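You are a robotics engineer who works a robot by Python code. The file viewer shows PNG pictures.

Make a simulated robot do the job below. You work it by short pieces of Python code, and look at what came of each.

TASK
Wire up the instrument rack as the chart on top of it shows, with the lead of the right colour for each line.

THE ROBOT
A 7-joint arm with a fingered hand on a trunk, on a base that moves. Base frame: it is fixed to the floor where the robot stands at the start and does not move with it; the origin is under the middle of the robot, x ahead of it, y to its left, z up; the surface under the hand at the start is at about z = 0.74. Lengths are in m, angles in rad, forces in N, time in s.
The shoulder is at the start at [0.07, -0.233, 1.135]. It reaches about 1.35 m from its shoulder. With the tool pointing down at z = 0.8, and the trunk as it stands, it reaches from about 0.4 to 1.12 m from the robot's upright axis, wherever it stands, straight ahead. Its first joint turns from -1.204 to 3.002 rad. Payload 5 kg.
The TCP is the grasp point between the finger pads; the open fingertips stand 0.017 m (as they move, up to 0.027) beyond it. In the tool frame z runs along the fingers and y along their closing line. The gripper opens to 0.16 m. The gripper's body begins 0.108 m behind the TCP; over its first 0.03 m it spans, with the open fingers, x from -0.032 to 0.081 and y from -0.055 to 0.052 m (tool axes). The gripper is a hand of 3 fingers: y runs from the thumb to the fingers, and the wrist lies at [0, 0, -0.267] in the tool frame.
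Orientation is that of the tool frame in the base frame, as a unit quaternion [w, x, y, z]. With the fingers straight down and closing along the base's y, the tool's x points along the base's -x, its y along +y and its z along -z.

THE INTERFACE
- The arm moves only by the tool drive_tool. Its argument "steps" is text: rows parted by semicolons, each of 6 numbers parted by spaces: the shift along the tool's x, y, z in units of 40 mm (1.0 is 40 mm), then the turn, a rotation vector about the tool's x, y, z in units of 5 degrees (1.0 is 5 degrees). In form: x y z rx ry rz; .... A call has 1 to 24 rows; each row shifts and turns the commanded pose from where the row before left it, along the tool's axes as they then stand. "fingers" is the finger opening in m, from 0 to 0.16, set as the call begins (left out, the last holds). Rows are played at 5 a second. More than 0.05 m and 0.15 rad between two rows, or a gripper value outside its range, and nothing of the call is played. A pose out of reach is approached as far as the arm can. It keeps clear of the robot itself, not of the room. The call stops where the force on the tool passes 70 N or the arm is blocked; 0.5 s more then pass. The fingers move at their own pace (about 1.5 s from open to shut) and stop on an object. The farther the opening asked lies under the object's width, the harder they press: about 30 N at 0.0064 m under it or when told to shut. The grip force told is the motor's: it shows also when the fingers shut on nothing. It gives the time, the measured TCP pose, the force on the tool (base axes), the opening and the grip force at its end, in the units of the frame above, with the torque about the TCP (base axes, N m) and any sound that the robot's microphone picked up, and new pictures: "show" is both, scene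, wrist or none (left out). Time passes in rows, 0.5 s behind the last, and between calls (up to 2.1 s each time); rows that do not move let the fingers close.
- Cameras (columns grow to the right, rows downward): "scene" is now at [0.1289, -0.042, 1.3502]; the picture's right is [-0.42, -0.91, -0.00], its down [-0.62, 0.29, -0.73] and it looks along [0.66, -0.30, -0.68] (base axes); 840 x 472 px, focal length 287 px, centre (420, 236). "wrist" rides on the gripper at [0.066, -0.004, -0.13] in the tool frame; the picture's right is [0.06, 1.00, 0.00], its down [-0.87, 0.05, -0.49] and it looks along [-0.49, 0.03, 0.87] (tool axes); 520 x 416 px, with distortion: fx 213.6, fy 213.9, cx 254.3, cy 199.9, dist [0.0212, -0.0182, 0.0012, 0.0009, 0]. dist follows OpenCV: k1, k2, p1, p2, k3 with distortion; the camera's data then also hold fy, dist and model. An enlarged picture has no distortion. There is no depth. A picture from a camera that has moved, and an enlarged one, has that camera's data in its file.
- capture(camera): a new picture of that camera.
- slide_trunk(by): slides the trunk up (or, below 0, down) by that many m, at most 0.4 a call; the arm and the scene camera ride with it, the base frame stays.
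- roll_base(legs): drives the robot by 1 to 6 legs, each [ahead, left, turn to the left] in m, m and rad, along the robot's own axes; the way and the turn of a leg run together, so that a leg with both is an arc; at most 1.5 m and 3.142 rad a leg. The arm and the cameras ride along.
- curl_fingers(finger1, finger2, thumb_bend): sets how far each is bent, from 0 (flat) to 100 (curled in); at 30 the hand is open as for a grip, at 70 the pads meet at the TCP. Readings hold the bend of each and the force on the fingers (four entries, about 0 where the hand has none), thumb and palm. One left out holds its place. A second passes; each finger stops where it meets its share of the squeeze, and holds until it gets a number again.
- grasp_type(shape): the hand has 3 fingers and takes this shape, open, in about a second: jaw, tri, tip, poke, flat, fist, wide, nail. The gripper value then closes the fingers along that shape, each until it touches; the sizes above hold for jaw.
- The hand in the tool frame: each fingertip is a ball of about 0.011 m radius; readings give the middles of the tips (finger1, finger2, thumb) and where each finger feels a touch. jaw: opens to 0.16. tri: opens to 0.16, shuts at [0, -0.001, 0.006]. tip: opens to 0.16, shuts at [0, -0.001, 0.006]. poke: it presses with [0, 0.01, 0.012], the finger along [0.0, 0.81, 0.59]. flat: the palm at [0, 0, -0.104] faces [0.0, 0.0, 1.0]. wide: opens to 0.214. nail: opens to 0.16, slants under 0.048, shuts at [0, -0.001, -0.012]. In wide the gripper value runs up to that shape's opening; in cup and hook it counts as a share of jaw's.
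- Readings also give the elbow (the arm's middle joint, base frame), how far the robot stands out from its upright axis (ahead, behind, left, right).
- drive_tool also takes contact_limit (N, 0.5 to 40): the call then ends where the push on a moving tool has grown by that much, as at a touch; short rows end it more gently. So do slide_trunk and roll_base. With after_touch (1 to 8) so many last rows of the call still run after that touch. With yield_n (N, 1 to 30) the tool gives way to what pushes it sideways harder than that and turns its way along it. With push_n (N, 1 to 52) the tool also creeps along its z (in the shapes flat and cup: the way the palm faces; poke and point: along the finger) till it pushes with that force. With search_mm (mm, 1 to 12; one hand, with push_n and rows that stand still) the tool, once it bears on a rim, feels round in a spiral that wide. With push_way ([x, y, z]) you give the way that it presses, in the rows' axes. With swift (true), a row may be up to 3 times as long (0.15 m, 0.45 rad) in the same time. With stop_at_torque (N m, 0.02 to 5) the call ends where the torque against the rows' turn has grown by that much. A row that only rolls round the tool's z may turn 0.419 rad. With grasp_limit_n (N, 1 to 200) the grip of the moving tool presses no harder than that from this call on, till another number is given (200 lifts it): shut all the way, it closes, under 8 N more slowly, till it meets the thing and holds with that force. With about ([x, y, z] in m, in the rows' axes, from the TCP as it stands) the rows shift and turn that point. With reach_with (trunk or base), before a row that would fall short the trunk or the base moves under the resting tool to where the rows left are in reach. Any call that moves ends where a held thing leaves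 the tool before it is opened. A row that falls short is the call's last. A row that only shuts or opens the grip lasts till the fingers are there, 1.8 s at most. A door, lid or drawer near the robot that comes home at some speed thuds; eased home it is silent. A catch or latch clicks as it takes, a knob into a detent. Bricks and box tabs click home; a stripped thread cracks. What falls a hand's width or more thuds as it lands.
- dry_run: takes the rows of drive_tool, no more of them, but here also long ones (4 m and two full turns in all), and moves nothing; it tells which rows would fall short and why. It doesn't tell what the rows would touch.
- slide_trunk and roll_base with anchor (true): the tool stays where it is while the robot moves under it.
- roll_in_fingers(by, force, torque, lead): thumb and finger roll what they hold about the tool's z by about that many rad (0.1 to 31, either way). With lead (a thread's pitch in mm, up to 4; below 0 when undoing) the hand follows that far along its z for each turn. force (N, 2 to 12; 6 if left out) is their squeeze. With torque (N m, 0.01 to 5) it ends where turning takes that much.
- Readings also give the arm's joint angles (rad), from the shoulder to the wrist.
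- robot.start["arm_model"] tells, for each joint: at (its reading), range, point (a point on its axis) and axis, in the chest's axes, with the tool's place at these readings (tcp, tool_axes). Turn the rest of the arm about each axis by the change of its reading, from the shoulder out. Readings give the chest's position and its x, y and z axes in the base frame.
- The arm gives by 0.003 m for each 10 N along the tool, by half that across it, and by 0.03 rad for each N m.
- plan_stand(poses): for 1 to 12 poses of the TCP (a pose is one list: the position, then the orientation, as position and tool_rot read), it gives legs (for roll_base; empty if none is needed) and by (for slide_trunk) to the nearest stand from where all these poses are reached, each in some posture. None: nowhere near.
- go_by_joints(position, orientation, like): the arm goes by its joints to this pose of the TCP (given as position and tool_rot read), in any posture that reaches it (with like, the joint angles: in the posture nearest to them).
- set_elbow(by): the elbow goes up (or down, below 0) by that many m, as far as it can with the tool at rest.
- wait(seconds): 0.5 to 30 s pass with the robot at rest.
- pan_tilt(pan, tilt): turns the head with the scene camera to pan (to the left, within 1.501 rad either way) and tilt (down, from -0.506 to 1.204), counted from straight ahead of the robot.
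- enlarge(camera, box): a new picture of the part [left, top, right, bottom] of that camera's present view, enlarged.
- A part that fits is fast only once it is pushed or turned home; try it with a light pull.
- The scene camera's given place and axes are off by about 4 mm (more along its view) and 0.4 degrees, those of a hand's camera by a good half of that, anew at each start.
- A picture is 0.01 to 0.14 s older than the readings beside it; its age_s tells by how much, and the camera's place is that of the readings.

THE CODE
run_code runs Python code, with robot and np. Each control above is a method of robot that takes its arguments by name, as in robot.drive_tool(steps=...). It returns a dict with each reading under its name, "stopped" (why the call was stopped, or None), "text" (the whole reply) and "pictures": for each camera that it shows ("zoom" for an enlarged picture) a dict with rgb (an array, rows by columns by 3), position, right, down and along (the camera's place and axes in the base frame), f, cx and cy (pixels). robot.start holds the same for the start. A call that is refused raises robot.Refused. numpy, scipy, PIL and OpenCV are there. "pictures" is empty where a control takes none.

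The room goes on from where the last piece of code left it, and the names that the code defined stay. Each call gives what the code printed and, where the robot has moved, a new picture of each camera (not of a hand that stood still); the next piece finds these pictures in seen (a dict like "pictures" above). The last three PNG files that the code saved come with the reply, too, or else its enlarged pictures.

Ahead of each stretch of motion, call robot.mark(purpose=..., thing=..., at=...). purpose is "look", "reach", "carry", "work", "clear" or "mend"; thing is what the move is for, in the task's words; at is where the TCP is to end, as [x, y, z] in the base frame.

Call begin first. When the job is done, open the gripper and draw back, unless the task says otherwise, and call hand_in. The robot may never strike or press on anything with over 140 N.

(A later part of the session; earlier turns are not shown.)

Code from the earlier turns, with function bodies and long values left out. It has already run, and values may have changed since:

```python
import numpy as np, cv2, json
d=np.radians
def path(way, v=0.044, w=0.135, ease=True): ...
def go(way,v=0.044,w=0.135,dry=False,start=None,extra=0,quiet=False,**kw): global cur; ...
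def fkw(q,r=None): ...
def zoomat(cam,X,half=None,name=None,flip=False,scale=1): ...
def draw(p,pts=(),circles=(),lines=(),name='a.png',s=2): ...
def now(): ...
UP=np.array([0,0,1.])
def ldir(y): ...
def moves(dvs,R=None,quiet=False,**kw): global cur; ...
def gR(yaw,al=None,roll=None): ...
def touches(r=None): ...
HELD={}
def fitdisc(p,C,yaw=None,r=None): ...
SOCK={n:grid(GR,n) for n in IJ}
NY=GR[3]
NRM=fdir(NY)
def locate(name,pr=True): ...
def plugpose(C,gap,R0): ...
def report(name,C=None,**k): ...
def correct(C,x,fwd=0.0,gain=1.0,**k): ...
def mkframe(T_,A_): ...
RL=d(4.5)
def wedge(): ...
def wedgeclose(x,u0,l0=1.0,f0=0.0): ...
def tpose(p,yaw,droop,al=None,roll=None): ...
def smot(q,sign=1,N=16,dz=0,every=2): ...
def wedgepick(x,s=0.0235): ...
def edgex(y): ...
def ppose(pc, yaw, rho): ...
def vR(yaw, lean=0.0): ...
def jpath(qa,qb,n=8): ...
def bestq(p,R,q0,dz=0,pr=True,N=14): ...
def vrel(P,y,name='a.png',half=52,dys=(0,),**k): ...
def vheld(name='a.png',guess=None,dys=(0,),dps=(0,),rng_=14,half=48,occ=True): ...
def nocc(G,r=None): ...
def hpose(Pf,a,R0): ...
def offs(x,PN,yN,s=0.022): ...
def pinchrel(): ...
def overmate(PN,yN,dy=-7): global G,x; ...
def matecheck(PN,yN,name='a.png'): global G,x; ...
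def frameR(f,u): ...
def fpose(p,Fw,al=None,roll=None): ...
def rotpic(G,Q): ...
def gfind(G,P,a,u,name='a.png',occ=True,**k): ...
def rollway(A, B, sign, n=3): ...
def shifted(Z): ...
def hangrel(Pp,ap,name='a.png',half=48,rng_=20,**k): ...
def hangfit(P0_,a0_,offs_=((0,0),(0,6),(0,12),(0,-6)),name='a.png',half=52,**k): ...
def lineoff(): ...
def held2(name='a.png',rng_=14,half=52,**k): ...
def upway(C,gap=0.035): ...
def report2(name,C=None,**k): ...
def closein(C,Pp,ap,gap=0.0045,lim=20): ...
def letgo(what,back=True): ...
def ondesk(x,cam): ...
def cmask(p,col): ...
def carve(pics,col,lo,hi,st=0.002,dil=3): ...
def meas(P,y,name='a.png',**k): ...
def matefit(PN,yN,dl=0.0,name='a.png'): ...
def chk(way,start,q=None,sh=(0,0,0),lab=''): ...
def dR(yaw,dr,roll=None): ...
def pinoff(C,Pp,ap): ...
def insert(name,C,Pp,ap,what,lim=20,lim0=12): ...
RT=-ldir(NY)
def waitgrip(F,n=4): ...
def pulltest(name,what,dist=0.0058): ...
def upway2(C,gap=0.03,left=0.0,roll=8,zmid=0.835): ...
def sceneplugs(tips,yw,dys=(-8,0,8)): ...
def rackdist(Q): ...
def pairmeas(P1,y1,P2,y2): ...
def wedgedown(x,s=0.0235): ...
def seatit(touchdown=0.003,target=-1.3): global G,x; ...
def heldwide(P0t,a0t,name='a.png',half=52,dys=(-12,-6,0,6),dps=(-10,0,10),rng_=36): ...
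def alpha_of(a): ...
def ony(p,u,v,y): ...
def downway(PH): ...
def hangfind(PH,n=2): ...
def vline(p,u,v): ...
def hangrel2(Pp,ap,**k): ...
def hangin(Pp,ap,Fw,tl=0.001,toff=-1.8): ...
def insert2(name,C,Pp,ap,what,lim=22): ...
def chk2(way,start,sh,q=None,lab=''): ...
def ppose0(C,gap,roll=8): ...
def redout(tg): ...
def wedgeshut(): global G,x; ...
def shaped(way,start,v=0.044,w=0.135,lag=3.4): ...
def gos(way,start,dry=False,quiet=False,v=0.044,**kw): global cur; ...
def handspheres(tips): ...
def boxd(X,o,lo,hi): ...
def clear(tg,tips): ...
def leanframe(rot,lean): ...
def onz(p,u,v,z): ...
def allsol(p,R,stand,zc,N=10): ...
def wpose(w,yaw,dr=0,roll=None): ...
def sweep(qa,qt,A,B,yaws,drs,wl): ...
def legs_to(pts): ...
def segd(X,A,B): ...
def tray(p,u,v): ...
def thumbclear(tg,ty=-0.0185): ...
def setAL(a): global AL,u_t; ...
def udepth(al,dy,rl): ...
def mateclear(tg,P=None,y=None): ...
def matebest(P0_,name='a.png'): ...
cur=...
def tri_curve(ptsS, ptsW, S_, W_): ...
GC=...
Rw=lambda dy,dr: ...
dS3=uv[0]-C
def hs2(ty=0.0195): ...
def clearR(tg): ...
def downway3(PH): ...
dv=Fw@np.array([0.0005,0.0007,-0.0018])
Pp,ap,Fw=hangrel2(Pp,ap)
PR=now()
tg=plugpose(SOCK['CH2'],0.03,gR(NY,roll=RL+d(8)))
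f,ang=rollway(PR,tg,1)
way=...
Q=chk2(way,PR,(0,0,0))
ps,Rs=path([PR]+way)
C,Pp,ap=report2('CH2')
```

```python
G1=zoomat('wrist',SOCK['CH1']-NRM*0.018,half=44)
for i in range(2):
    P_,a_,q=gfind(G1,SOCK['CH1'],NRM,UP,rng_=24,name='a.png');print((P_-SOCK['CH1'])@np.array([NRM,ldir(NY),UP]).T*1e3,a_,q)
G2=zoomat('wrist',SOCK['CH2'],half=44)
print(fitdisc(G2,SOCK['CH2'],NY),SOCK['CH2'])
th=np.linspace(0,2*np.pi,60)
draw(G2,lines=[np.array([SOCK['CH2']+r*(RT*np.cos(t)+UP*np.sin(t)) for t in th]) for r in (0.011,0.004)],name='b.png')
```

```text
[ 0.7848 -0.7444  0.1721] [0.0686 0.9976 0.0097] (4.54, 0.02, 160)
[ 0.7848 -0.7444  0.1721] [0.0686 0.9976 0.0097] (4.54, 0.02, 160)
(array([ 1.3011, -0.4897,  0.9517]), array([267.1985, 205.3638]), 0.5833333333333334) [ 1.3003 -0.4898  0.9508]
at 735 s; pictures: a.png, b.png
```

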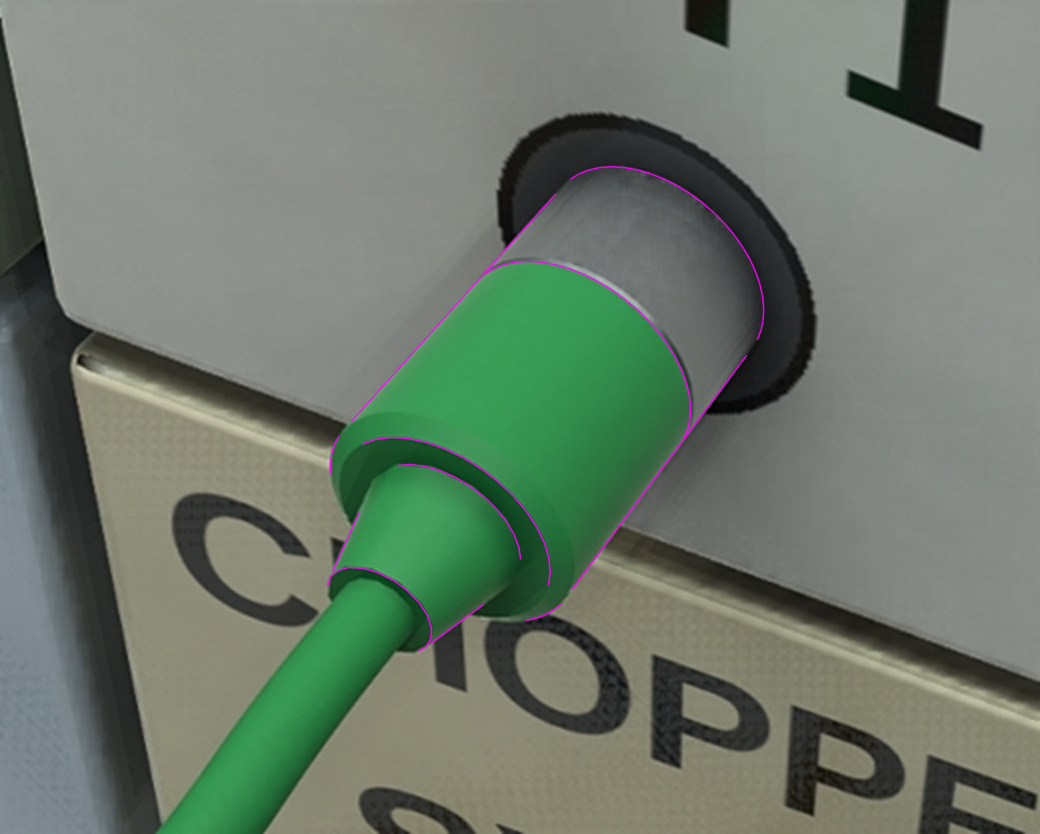

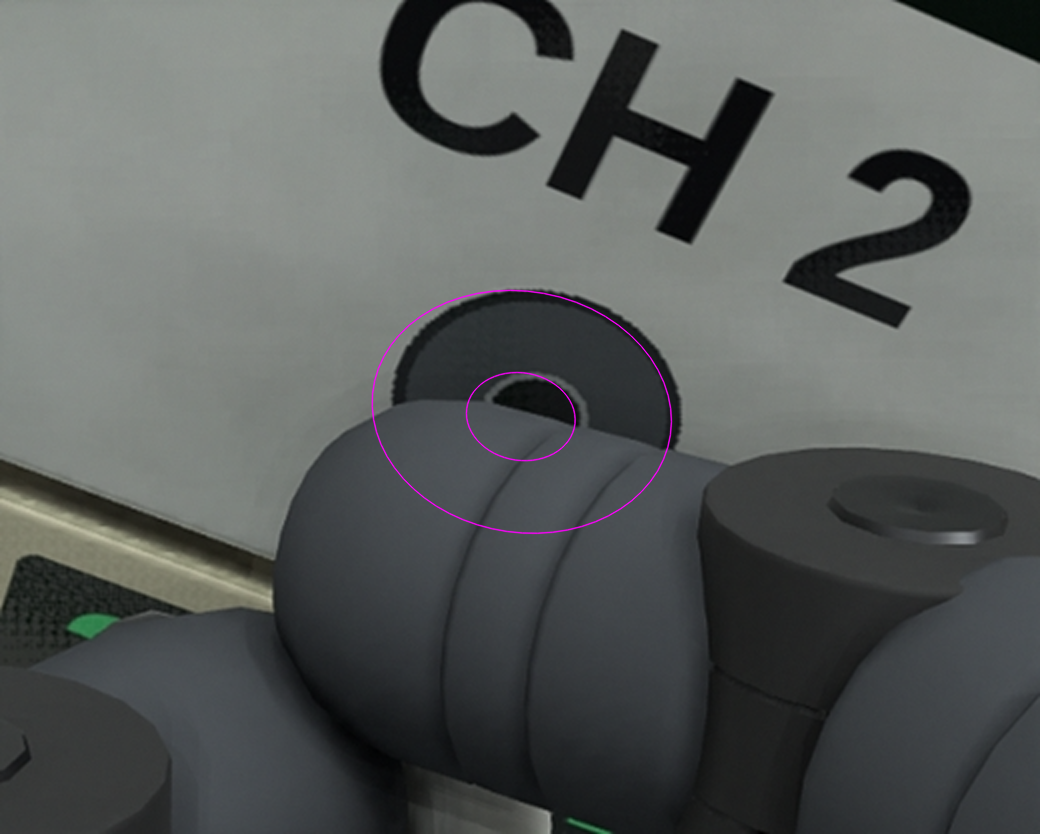

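```python
locate_old=locate
def locate(name,pr=True):
    G1=zoomat('wrist',SOCK['CH1']-NRM*0.018,half=44);P_,a_,q=gfind(G1,SOCK['CH1'],NRM,UP,rng_=24,name=None)
    s=P_-SOCK['CH1']-0.0003*NRM+0.0003*UP;print('by green plug: shift',(s*1e3).round(1),q)
    return SOCK[name]+(s if q[0]>3 and np.linalg.norm(s)<0.005 else 0)
C,Pp,ap=report2('CH2')
what='second plug of the white lead in SCOPE CH 2'
C,Pp,ap=insert2('CH2',C,Pp,ap,what)
```

```text
by green plug: shift [0.8 0.5 0.5] (4.54, 0.03, 160)
held P [-1.1  5.5 27.5] alpha 66.7 side 4.1 (2.39, 0.07, 73) chord 16.2, its middle over the axis 1.7
plug above thumb-finger2 line by -2.1 mm; s of tips [16.4 22.7 22.8] dist [24.5 13.6 17.3]
pin tip rel socket: in -17.5 left 1.2 up -2.7 mm; yaw err 1.6 pitch 1.4
by green plug: shift [ 0.1 -0.5 -0.2] (4.52, 0.1, 160)
held P [-1.2  5.7 27.8] alpha 66.6 side 5.0 (2.34, 0.15, 68) chord 15.4, its middle over the axis 2.2
plug above thumb-finger2 line by -2.4 mm; s of tips [17.  23.1 22.8] dist [26.  13.1 17.9]
pin tip rel socket: in -7.0 left -2.3 up 1.4 mm; yaw err 0.5 pitch 0.3
grip 22.3
by green plug: shift [ 1.6 -0.1  0. ] (4.53, 0.03, 160)
held P [-1.1  5.7 27.6] alpha 66.4 side 5.0 (2.31, 0.23, 70) chord 16.1, its middle over the axis 2.3
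plug above thumb-finger2 line by -2.2 mm; s of tips [16.8 23.  22.6] dist [25.8 13.1 17.8]
pin tip rel socket: in -4.4 left 0.1 up 1.7 mm; yaw err 0.3 pitch 0.3
still off
at 738 s; pictures: scene, wrist, a.png
```

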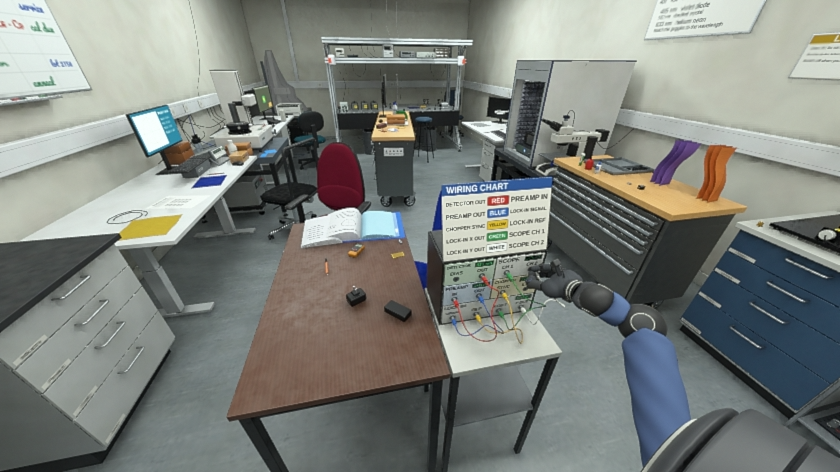

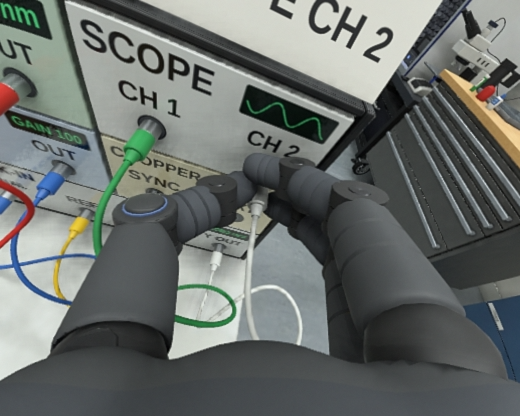

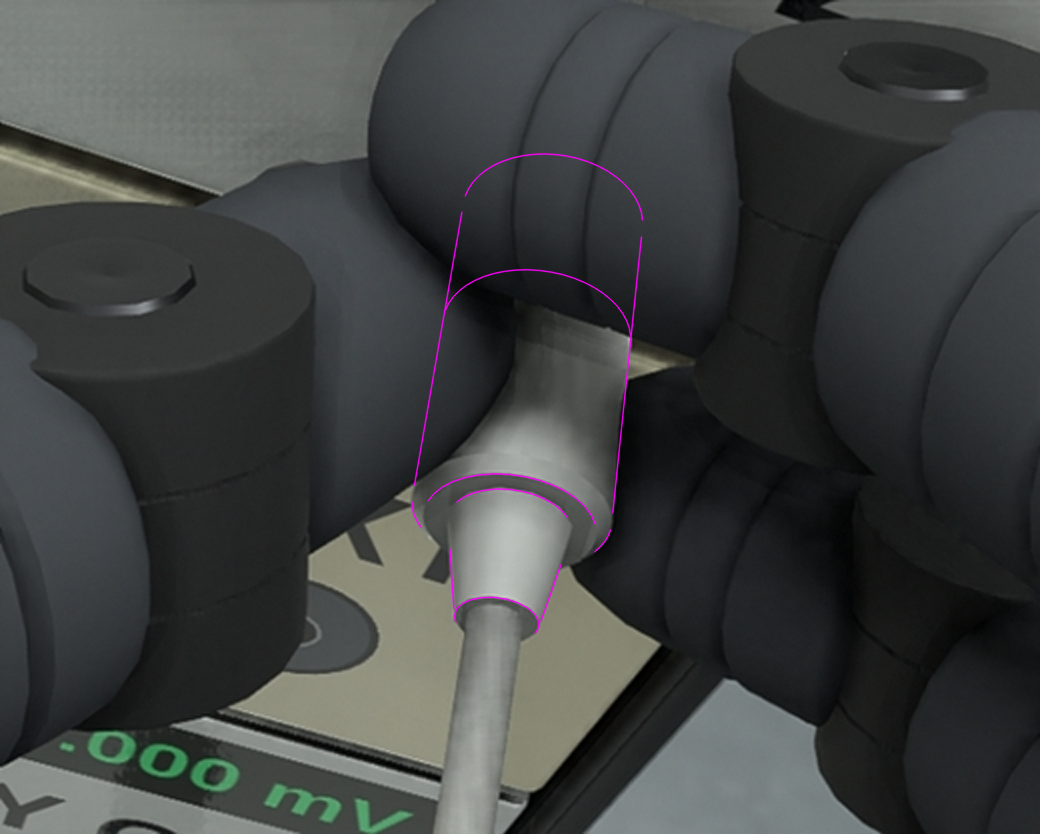

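```python
g,lat=pinoff(C,Pp,ap)
moves([lat*0.6+NRM*0.0007,lat*0.3+NRM*0.0007,0*UP],quiet=True)
C,Pp,ap=report2('CH2');g,lat=pinoff(C,Pp,ap)
if np.linalg.norm(lat)<0.0014 and g>0.0005:
    robot.mark(purpose='work',thing='press '+what+' home',at=list(np.array(cur['position'])+NRM*(g+0.009)))
    n=int(round((g+0.0155)/0.0012))
    moves([NRM*0.0012+(lat*0.3 if i<2 else 0) for i in range(n)],contact_limit=16)
    C,Pp,ap=report2('CH2')
```

```text
by green plug: shift [ 0.4 -0.1  0.5] (4.54, 0.04, 160)
held P [-1.   5.8 27.4] alpha 66.3 side 4.8 (2.27, 0.14, 72) chord 14.9, its middle over the axis 2.2
plug above thumb-finger2 line by -2.1 mm; s of tips [16.7 22.9 22.6] dist [25.7 13.1 17.7]
pin tip rel socket: in -2.5 left 0.0 up 0.1 mm; yaw err 0.3 pitch 0.4
t 741.9 stop None p [ 1.2932 -0.5127  0.9635] F [0.1, -12.0, -0.9] T [-0.12, 0.02, -0.11] w 0.0028 ff 21.8
  q [-0.141, 0.435, 0.815, 2.061, -0.916, -0.717, 2.162] tips [[0.0156, 0.001, 0.0021], [-0.0152, 0.0147, 0.0075], [0.0001, -0.0102, 0.0031]] bend [74.0, 67.0, 70.0] fforce [0.1, 18.8, 0.0, 0.0, 20.2, 0.0]
   ['touch: [-, [-0.012, 0.0091, 0.0063], [-0.0028, -0.0032, 0.0042]]', "joints allow a turn about the tool's z of: [1.047, -5.585]", 'heard: snap']
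by green plug: shift [ 0.8  0.3 -0.4] (4.46, 0.08, 160)
held P [-2.5  5.4 26.5] alpha 68.4 side 3.8 (2.41, 0.21, 72) chord 15.5, its middle over the axis 2.7
plug above thumb-finger2 line by -2.0 mm; s of tips [16.3 21.4 22.2] dist [26.  12.3 17.5]
pin tip rel socket: in 9.0 left -0.2 up -0.5 mm; yaw err -0.4 pitch -2.1
at 742 s; pictures: scene, wrist, a.png
```

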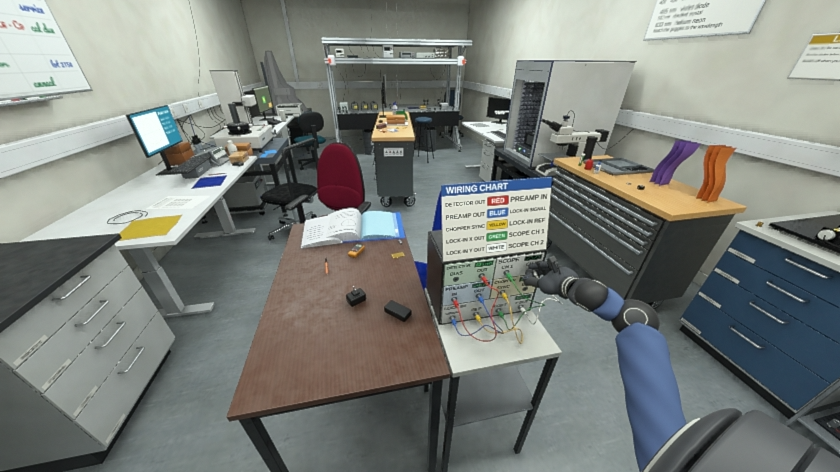

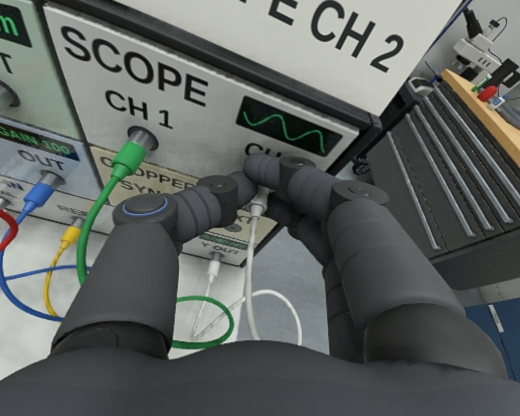

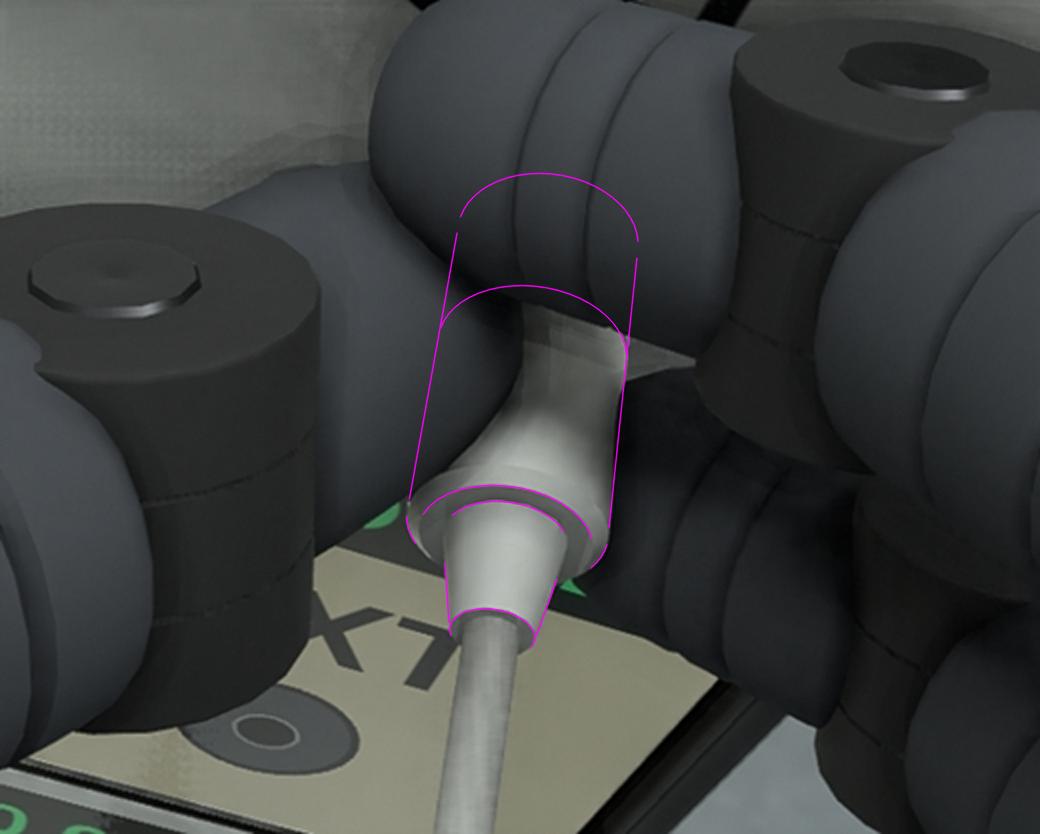

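```python
C,Pp,ap=pulltest('CH2',what,0.0084)
```

```text
t 743.2 stop None p [ 1.2936 -0.5139  0.9623] F [2.3, 2.4, -1.2] T [0.03, 0.01, -0.06] w 0.0021 ff 21.8
  q [-0.147, 0.429, 0.82, 2.066, -0.916, -0.71, 2.161] tips [[0.0156, 0.001, 0.0021], [-0.0153, 0.0161, 0.0068], [0.0001, -0.0102, 0.0031]] bend [74.0, 67.0, 70.0] fforce [0.1, 16.9, 0.0, 0.0, 17.3, 0.1]
   ['mean force: [3.09, 1.49, -1.34]', 'touch: [-, [-0.0126, 0.0089, 0.0069], [-0.0035, -0.0028, 0.0045]]', "joints allow a turn about the tool's z of: [1.047, -5.585]"]
by green plug: shift [ 0.3 -0.4  0.2] (4.49, 0.04, 160)
held P [-2.2  5.9 27.6] alpha 67.9 side 3.2 (2.43, 0.04, 74) chord 15.0, its middle over the axis 2.2
plug above thumb-finger2 line by -2.7 mm; s of tips [17.5 23.  23.5] dist [26.2 13.5 17.6]
pin tip rel socket: in 9.2 left -0.2 up -0.7 mm; yaw err -1.0 pitch -1.5
at 743 s; pictures: scene, wrist, a.png
```

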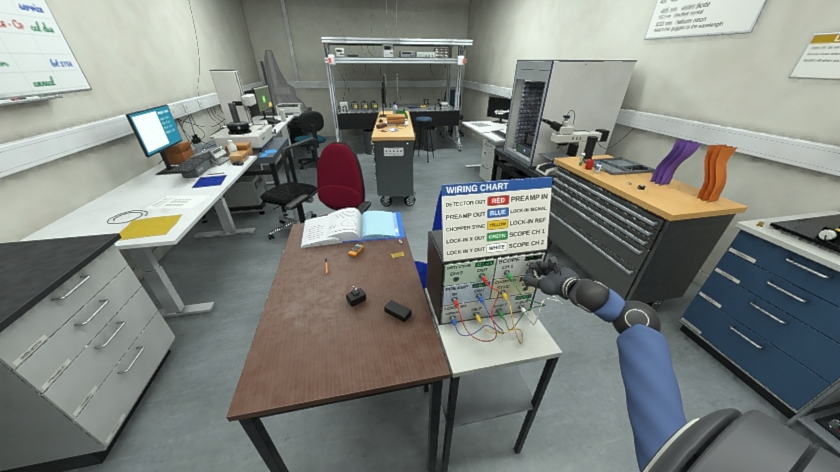

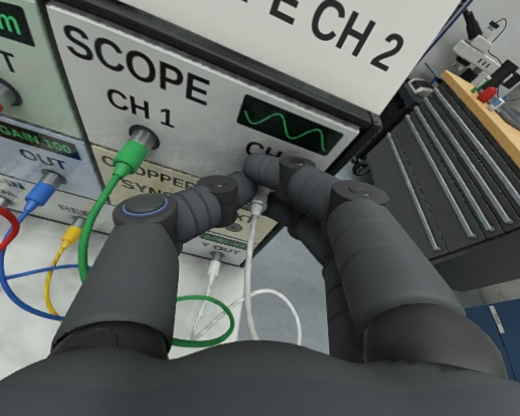

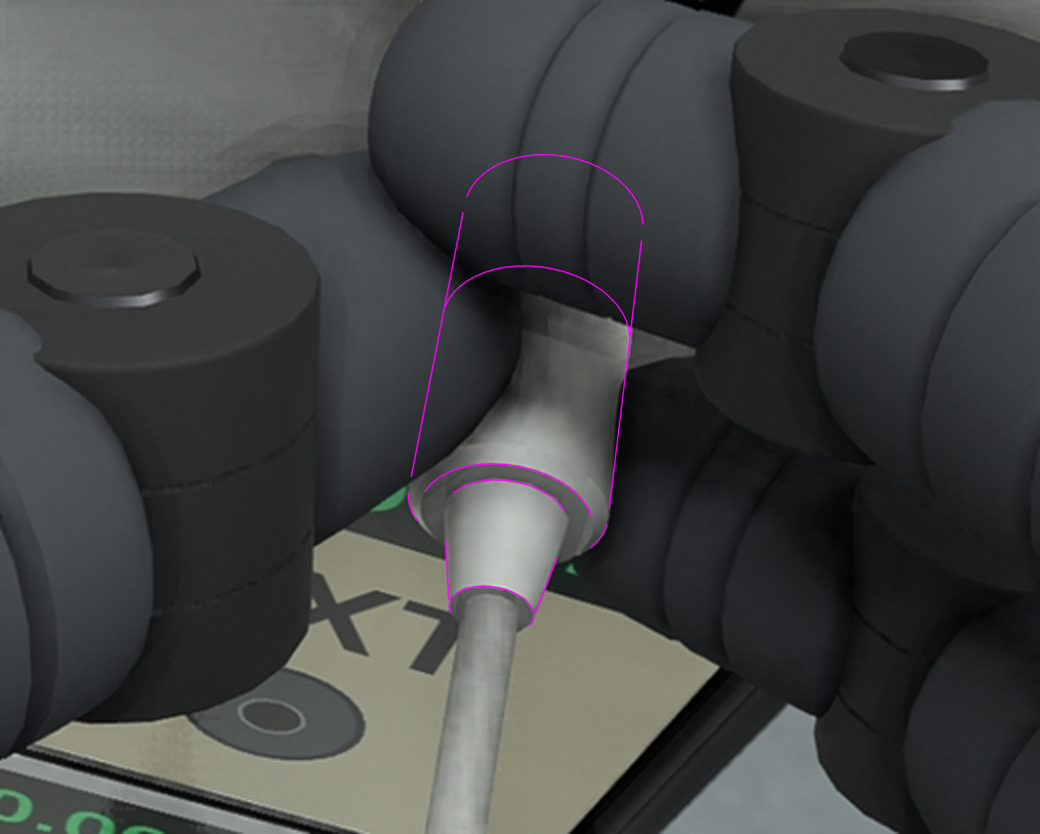

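```python
letgo('second plug of the white lead',back=False)
PR=now();way=[(PR[0]-0.02*NRM+0.022*UP,PR[1]),(PR[0]-0.09*NRM+0.07*UP+0.015*RT,PR[1]),(PR[0]-0.19*NRM+0.08*UP+0.06*RT,PR[1])]
robot.mark(purpose='clear',thing='the wired rack',at=list(way[-1][0]))
go(way,start=PR,v=0.036,fingers=0.05,extra=1)
Zs=zoomat('scene',[1.17,-0.53,0.85],half=78,name='a.png',scale=2)
Zc=zoomat('scene',[1.17,-0.48,1.14],half=80,name='b.png',scale=2)
for n in ['DETOUT','PREIN','PREOUT','SIGNAL','SYNC','REF','XOUT','CH1','YOUT','CH2']:
    Zp=zoomat('scene',SOCK[n]+dS3-NRM*0.018,half=14)
    P_,a_,q=gfind(Zp,SOCK[n]+dS3,NRM,UP,rng_=30,name=None,occ=False)
    o=np.array(Zp['position']);v=P_-o;Pz=o+v*((SOCK[n]+dS3)[2]-o[2])/v[2]
    print(n,((Pz-SOCK[n]-dS3)@np.array([NRM,ldir(NY)]).T*1e3).round(1),'axis off %.1f'%np.degrees(np.arccos(a_@NRM)),q)
```

```text
t 747.1 stop None p [ 1.3401 -0.7047  1.0443] F [0.5, 0.0, -0.4] T [-0.02, 0.01, 0.02] w 0.0495 ff 0.0
  q [-0.443, 0.454, 1.236, 2.314, -1.203, -0.452, 2.506] tips [[0.0151, 0.0365, 0.0059], [-0.0154, 0.0342, 0.0072], [-0.0004, -0.0367, 0.0044]] bend [57.0, 58.0, 57.0] fforce [0.0, 0.1, 0.0, 0.0, 0.1, 0.0]
   ["joints allow a turn about the tool's z of: [0.524, -5.585]"]
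  err [0.0007 0.0034 0.0008] [-0.12  0.09  0.04]
DETOUT [ 0.9 -3.8] axis off 3.4 (4.56, 0.19, 160)
PREIN [ 1.8 -2.5] axis off 1.1 (4.35, 0.03, 160)
PREOUT [ 1.1 -2.7] axis off 3.4 (4.26, 0.04, 159)
SIGNAL [ 0.9 -1.3] axis off 2.7 (4.35, 0.21, 160)
SYNC [ 0.7 -1.9] axis off 0.5 (4.31, 0.04, 159)
REF [ 0.8 -1.4] axis off 2.0 (4.37, 0.05, 160)
XOUT [ 0.2 -1. ] axis off 2.3 (4.27, 0.19, 160)
CH1 [ 1.3 -3.2] axis off 0.8 (4.29, 0.04, 158)
YOUT [ 0.3 -0.4] axis off 1.7 (3.31, 0.2, 149)
CH2 [ 0.7 -2.5] axis off 1.5 (4.01, 0.2, 158)
at 747 s; pictures: scene, wrist, a.png, b.png
```

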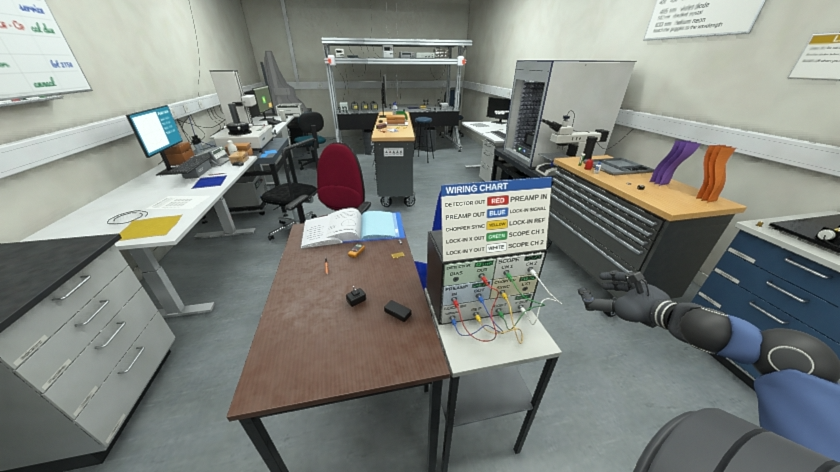

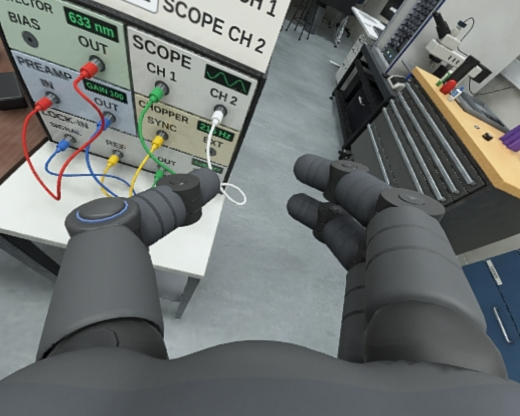

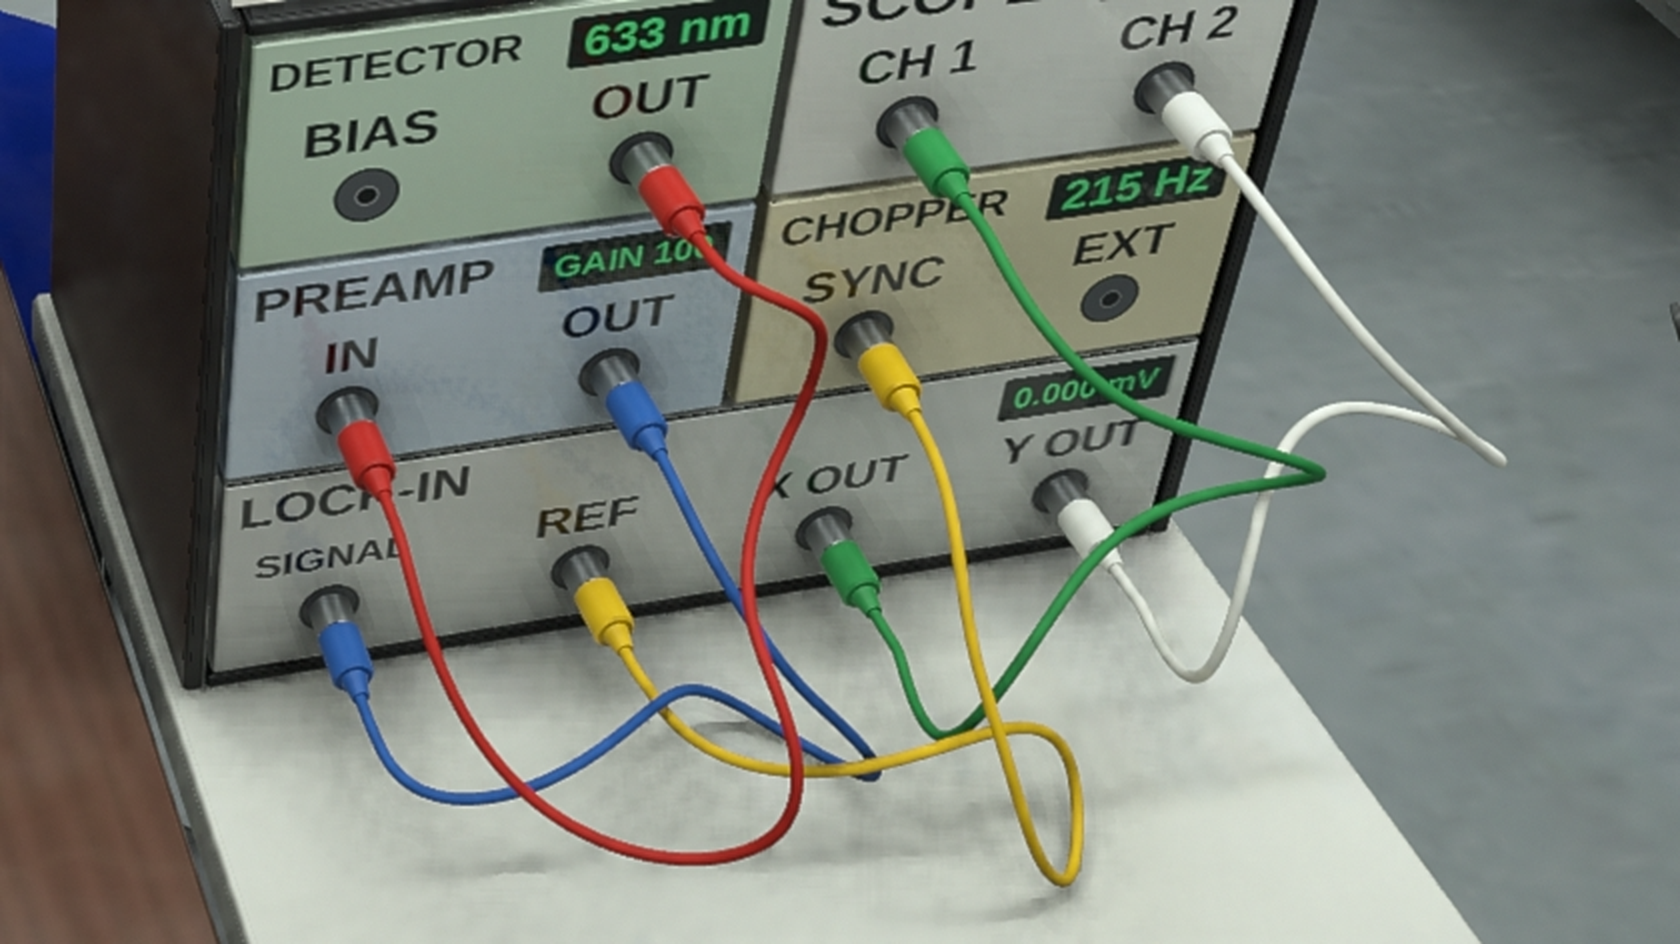

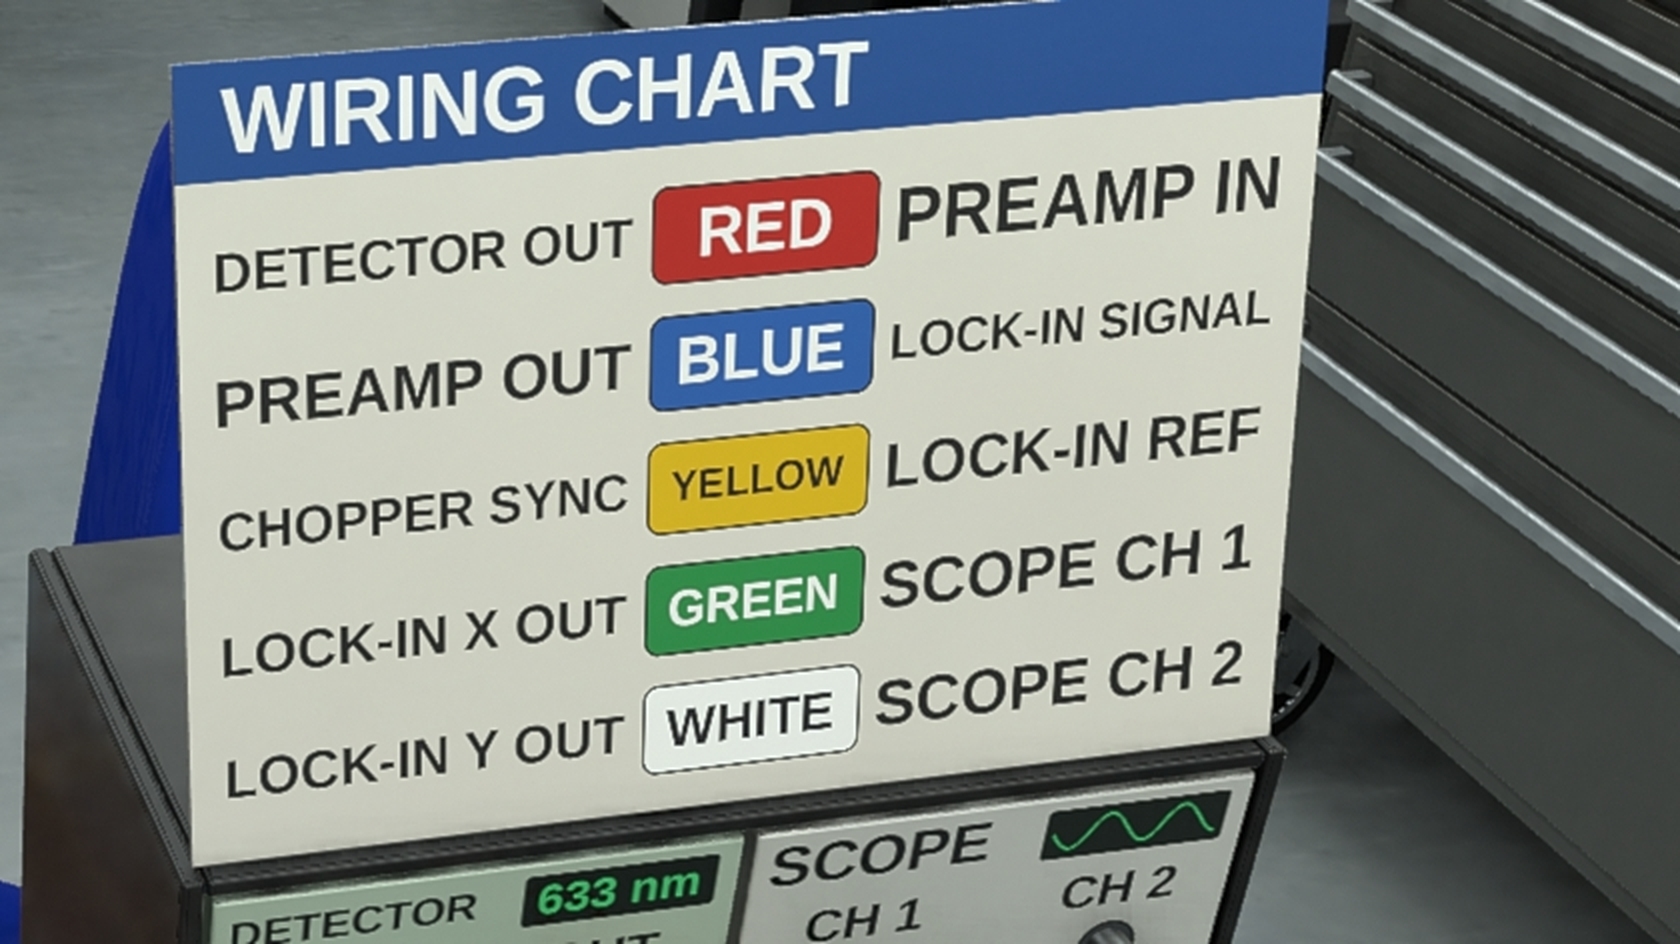

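Request:
hand_in()

```text
Handed in.
```

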